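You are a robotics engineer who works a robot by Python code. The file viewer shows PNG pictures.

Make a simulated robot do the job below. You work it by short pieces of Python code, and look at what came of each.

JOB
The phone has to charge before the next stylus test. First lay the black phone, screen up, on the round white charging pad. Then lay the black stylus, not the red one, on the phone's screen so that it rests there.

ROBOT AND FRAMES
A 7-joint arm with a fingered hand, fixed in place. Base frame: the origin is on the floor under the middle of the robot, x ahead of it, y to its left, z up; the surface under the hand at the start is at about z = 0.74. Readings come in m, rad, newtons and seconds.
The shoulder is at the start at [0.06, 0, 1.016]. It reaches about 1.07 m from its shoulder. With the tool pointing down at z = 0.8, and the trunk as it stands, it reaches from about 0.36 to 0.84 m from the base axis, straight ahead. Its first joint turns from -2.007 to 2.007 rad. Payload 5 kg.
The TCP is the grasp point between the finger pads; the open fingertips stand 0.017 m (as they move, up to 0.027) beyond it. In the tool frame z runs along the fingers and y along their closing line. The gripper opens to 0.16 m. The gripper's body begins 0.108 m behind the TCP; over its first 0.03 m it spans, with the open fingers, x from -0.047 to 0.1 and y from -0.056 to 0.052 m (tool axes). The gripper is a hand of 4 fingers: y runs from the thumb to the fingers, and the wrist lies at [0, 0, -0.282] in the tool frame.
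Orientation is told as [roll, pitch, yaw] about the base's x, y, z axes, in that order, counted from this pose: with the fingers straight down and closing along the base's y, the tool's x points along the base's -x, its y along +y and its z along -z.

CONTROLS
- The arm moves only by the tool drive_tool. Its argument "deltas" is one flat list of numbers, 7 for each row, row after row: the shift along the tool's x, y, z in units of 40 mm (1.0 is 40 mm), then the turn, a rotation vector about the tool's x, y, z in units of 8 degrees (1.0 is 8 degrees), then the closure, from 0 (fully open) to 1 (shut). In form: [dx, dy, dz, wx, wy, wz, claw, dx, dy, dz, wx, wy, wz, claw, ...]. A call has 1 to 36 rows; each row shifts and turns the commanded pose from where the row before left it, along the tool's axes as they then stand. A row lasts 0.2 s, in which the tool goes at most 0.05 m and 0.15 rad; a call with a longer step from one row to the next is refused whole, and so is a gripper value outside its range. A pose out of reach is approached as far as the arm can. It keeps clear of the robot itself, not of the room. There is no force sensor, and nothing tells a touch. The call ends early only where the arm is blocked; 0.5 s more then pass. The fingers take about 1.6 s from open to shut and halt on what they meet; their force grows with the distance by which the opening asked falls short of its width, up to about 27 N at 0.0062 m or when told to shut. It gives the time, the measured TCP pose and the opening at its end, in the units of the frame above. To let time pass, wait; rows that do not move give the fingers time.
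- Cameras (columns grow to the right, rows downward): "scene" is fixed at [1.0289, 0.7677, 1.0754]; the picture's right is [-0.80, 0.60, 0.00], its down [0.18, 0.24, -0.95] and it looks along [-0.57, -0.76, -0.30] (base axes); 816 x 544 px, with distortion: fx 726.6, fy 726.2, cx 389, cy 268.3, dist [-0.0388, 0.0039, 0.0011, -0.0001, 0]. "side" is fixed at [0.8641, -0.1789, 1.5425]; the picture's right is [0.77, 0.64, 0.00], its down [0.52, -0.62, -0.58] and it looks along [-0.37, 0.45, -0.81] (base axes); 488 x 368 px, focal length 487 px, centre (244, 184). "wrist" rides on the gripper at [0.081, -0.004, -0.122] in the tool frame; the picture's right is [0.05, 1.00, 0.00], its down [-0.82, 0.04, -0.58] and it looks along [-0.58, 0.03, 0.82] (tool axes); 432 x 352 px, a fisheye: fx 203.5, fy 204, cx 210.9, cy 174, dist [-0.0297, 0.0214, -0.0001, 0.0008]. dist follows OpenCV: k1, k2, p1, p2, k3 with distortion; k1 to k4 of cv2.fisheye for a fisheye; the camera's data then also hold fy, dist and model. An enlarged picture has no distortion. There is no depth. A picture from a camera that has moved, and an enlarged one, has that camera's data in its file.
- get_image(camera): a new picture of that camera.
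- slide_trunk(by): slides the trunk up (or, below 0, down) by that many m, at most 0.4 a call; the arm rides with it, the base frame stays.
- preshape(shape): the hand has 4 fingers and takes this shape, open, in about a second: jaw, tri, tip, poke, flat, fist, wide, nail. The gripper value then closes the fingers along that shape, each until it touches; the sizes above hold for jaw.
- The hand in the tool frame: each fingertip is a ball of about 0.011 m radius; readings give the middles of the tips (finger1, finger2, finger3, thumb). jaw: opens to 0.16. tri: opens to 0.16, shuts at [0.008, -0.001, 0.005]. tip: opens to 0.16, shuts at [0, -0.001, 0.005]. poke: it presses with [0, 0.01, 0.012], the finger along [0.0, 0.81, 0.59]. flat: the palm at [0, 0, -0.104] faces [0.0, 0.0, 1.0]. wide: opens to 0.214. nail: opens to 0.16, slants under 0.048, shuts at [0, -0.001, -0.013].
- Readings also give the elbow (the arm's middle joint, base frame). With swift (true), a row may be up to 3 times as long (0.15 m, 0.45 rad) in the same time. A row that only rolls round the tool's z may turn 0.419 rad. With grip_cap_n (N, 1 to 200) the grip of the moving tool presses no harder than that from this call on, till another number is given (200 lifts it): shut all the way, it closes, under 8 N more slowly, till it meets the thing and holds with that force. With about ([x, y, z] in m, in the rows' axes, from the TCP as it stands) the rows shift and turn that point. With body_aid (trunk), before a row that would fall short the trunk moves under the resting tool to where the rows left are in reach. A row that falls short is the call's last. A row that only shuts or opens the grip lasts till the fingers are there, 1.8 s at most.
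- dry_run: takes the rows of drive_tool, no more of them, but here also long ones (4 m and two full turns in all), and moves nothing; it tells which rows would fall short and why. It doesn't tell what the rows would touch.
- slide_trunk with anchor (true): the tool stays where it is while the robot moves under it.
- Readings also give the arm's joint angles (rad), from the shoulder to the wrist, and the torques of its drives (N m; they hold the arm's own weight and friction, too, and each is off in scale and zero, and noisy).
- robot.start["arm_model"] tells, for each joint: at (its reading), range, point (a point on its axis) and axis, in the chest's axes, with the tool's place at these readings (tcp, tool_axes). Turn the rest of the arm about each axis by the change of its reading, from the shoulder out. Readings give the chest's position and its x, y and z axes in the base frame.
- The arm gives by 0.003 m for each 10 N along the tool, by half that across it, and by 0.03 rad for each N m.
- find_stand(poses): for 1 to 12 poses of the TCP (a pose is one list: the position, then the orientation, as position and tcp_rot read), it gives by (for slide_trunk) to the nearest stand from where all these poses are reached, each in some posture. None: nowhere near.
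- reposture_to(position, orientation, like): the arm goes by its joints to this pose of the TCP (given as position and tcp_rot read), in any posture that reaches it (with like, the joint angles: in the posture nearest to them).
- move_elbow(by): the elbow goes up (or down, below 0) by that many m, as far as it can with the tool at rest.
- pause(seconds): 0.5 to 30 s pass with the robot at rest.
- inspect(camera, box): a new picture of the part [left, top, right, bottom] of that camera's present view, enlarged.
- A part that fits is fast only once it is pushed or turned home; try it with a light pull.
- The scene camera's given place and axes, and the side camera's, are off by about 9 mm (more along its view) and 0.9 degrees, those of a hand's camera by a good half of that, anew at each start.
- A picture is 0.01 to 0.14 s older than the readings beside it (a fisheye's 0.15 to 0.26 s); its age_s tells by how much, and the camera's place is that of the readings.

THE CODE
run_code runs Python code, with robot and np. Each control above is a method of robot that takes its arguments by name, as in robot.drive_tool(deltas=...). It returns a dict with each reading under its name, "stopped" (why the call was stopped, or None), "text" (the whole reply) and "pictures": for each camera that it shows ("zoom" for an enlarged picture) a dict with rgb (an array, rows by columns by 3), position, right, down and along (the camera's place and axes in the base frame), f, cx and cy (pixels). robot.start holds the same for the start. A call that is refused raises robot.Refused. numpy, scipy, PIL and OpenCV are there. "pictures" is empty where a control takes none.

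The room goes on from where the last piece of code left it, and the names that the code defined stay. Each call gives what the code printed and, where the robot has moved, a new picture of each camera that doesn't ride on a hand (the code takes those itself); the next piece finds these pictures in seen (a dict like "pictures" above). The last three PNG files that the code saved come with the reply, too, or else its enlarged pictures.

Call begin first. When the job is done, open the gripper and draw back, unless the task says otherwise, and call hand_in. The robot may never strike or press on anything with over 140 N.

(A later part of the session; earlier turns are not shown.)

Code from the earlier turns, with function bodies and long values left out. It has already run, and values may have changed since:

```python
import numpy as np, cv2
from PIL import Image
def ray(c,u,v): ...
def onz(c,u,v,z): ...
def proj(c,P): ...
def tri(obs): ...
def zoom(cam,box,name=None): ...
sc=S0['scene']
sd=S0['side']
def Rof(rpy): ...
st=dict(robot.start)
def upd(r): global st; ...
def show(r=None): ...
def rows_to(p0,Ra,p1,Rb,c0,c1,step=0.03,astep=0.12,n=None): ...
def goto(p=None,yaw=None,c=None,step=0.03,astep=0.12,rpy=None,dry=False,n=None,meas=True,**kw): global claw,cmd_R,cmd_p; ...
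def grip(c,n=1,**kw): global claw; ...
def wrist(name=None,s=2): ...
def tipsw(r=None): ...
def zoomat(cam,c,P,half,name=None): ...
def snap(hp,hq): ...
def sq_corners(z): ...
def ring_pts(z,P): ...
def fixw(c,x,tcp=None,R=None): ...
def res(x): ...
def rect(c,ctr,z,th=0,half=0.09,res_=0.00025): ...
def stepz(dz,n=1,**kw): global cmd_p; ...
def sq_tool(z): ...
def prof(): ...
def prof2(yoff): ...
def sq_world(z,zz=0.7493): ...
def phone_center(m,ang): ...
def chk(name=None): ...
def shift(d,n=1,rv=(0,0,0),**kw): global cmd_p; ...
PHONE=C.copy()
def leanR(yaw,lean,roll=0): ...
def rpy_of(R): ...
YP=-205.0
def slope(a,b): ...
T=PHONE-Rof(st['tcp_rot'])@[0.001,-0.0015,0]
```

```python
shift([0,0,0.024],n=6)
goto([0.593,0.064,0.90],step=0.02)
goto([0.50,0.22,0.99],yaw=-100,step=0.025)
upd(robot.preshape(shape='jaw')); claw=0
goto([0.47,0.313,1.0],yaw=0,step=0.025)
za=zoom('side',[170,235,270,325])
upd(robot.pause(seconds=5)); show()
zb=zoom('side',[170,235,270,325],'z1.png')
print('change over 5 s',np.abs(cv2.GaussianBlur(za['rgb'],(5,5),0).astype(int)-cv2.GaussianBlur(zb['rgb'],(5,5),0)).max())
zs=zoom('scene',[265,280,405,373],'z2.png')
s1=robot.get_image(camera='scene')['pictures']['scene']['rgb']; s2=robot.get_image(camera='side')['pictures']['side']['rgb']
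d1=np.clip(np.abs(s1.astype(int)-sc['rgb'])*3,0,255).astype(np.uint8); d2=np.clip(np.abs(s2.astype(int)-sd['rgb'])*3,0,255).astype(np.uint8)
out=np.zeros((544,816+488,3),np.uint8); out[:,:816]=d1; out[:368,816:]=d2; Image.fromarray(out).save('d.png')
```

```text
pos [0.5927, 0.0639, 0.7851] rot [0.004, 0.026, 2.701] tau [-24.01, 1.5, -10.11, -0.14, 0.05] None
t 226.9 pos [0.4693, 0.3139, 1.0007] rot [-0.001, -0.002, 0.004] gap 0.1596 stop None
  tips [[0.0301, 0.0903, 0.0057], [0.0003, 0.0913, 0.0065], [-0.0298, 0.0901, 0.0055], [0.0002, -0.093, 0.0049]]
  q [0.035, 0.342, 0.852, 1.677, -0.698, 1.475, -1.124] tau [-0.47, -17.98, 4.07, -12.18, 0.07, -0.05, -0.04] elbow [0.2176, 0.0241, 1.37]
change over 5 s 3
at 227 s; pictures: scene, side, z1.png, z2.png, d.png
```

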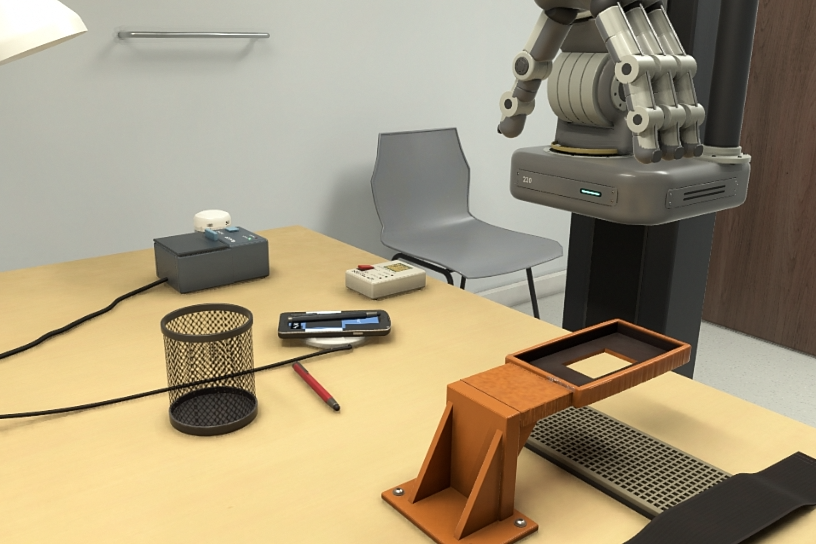

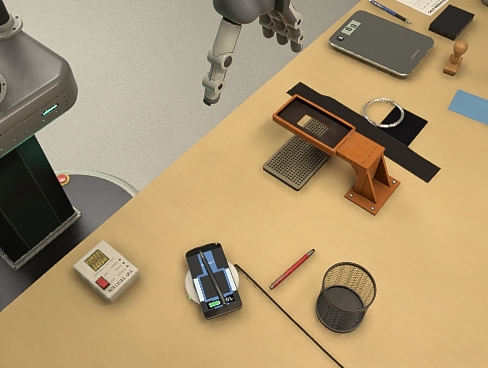

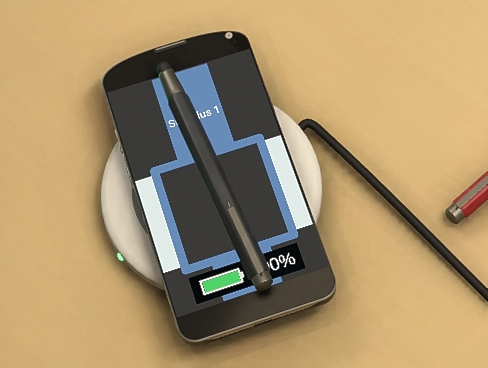

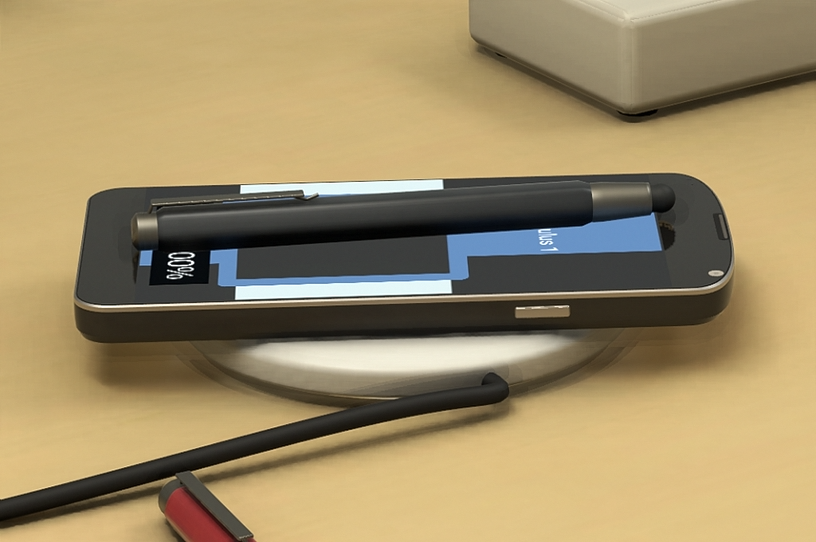

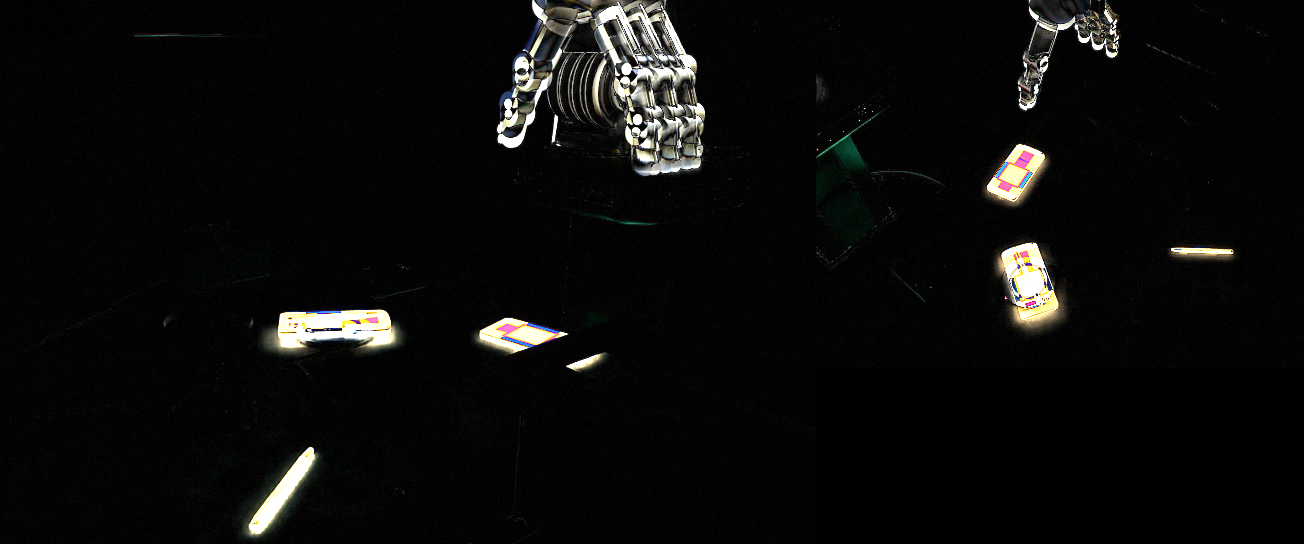

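Request:
hand_in()

```text
Handed in.
```

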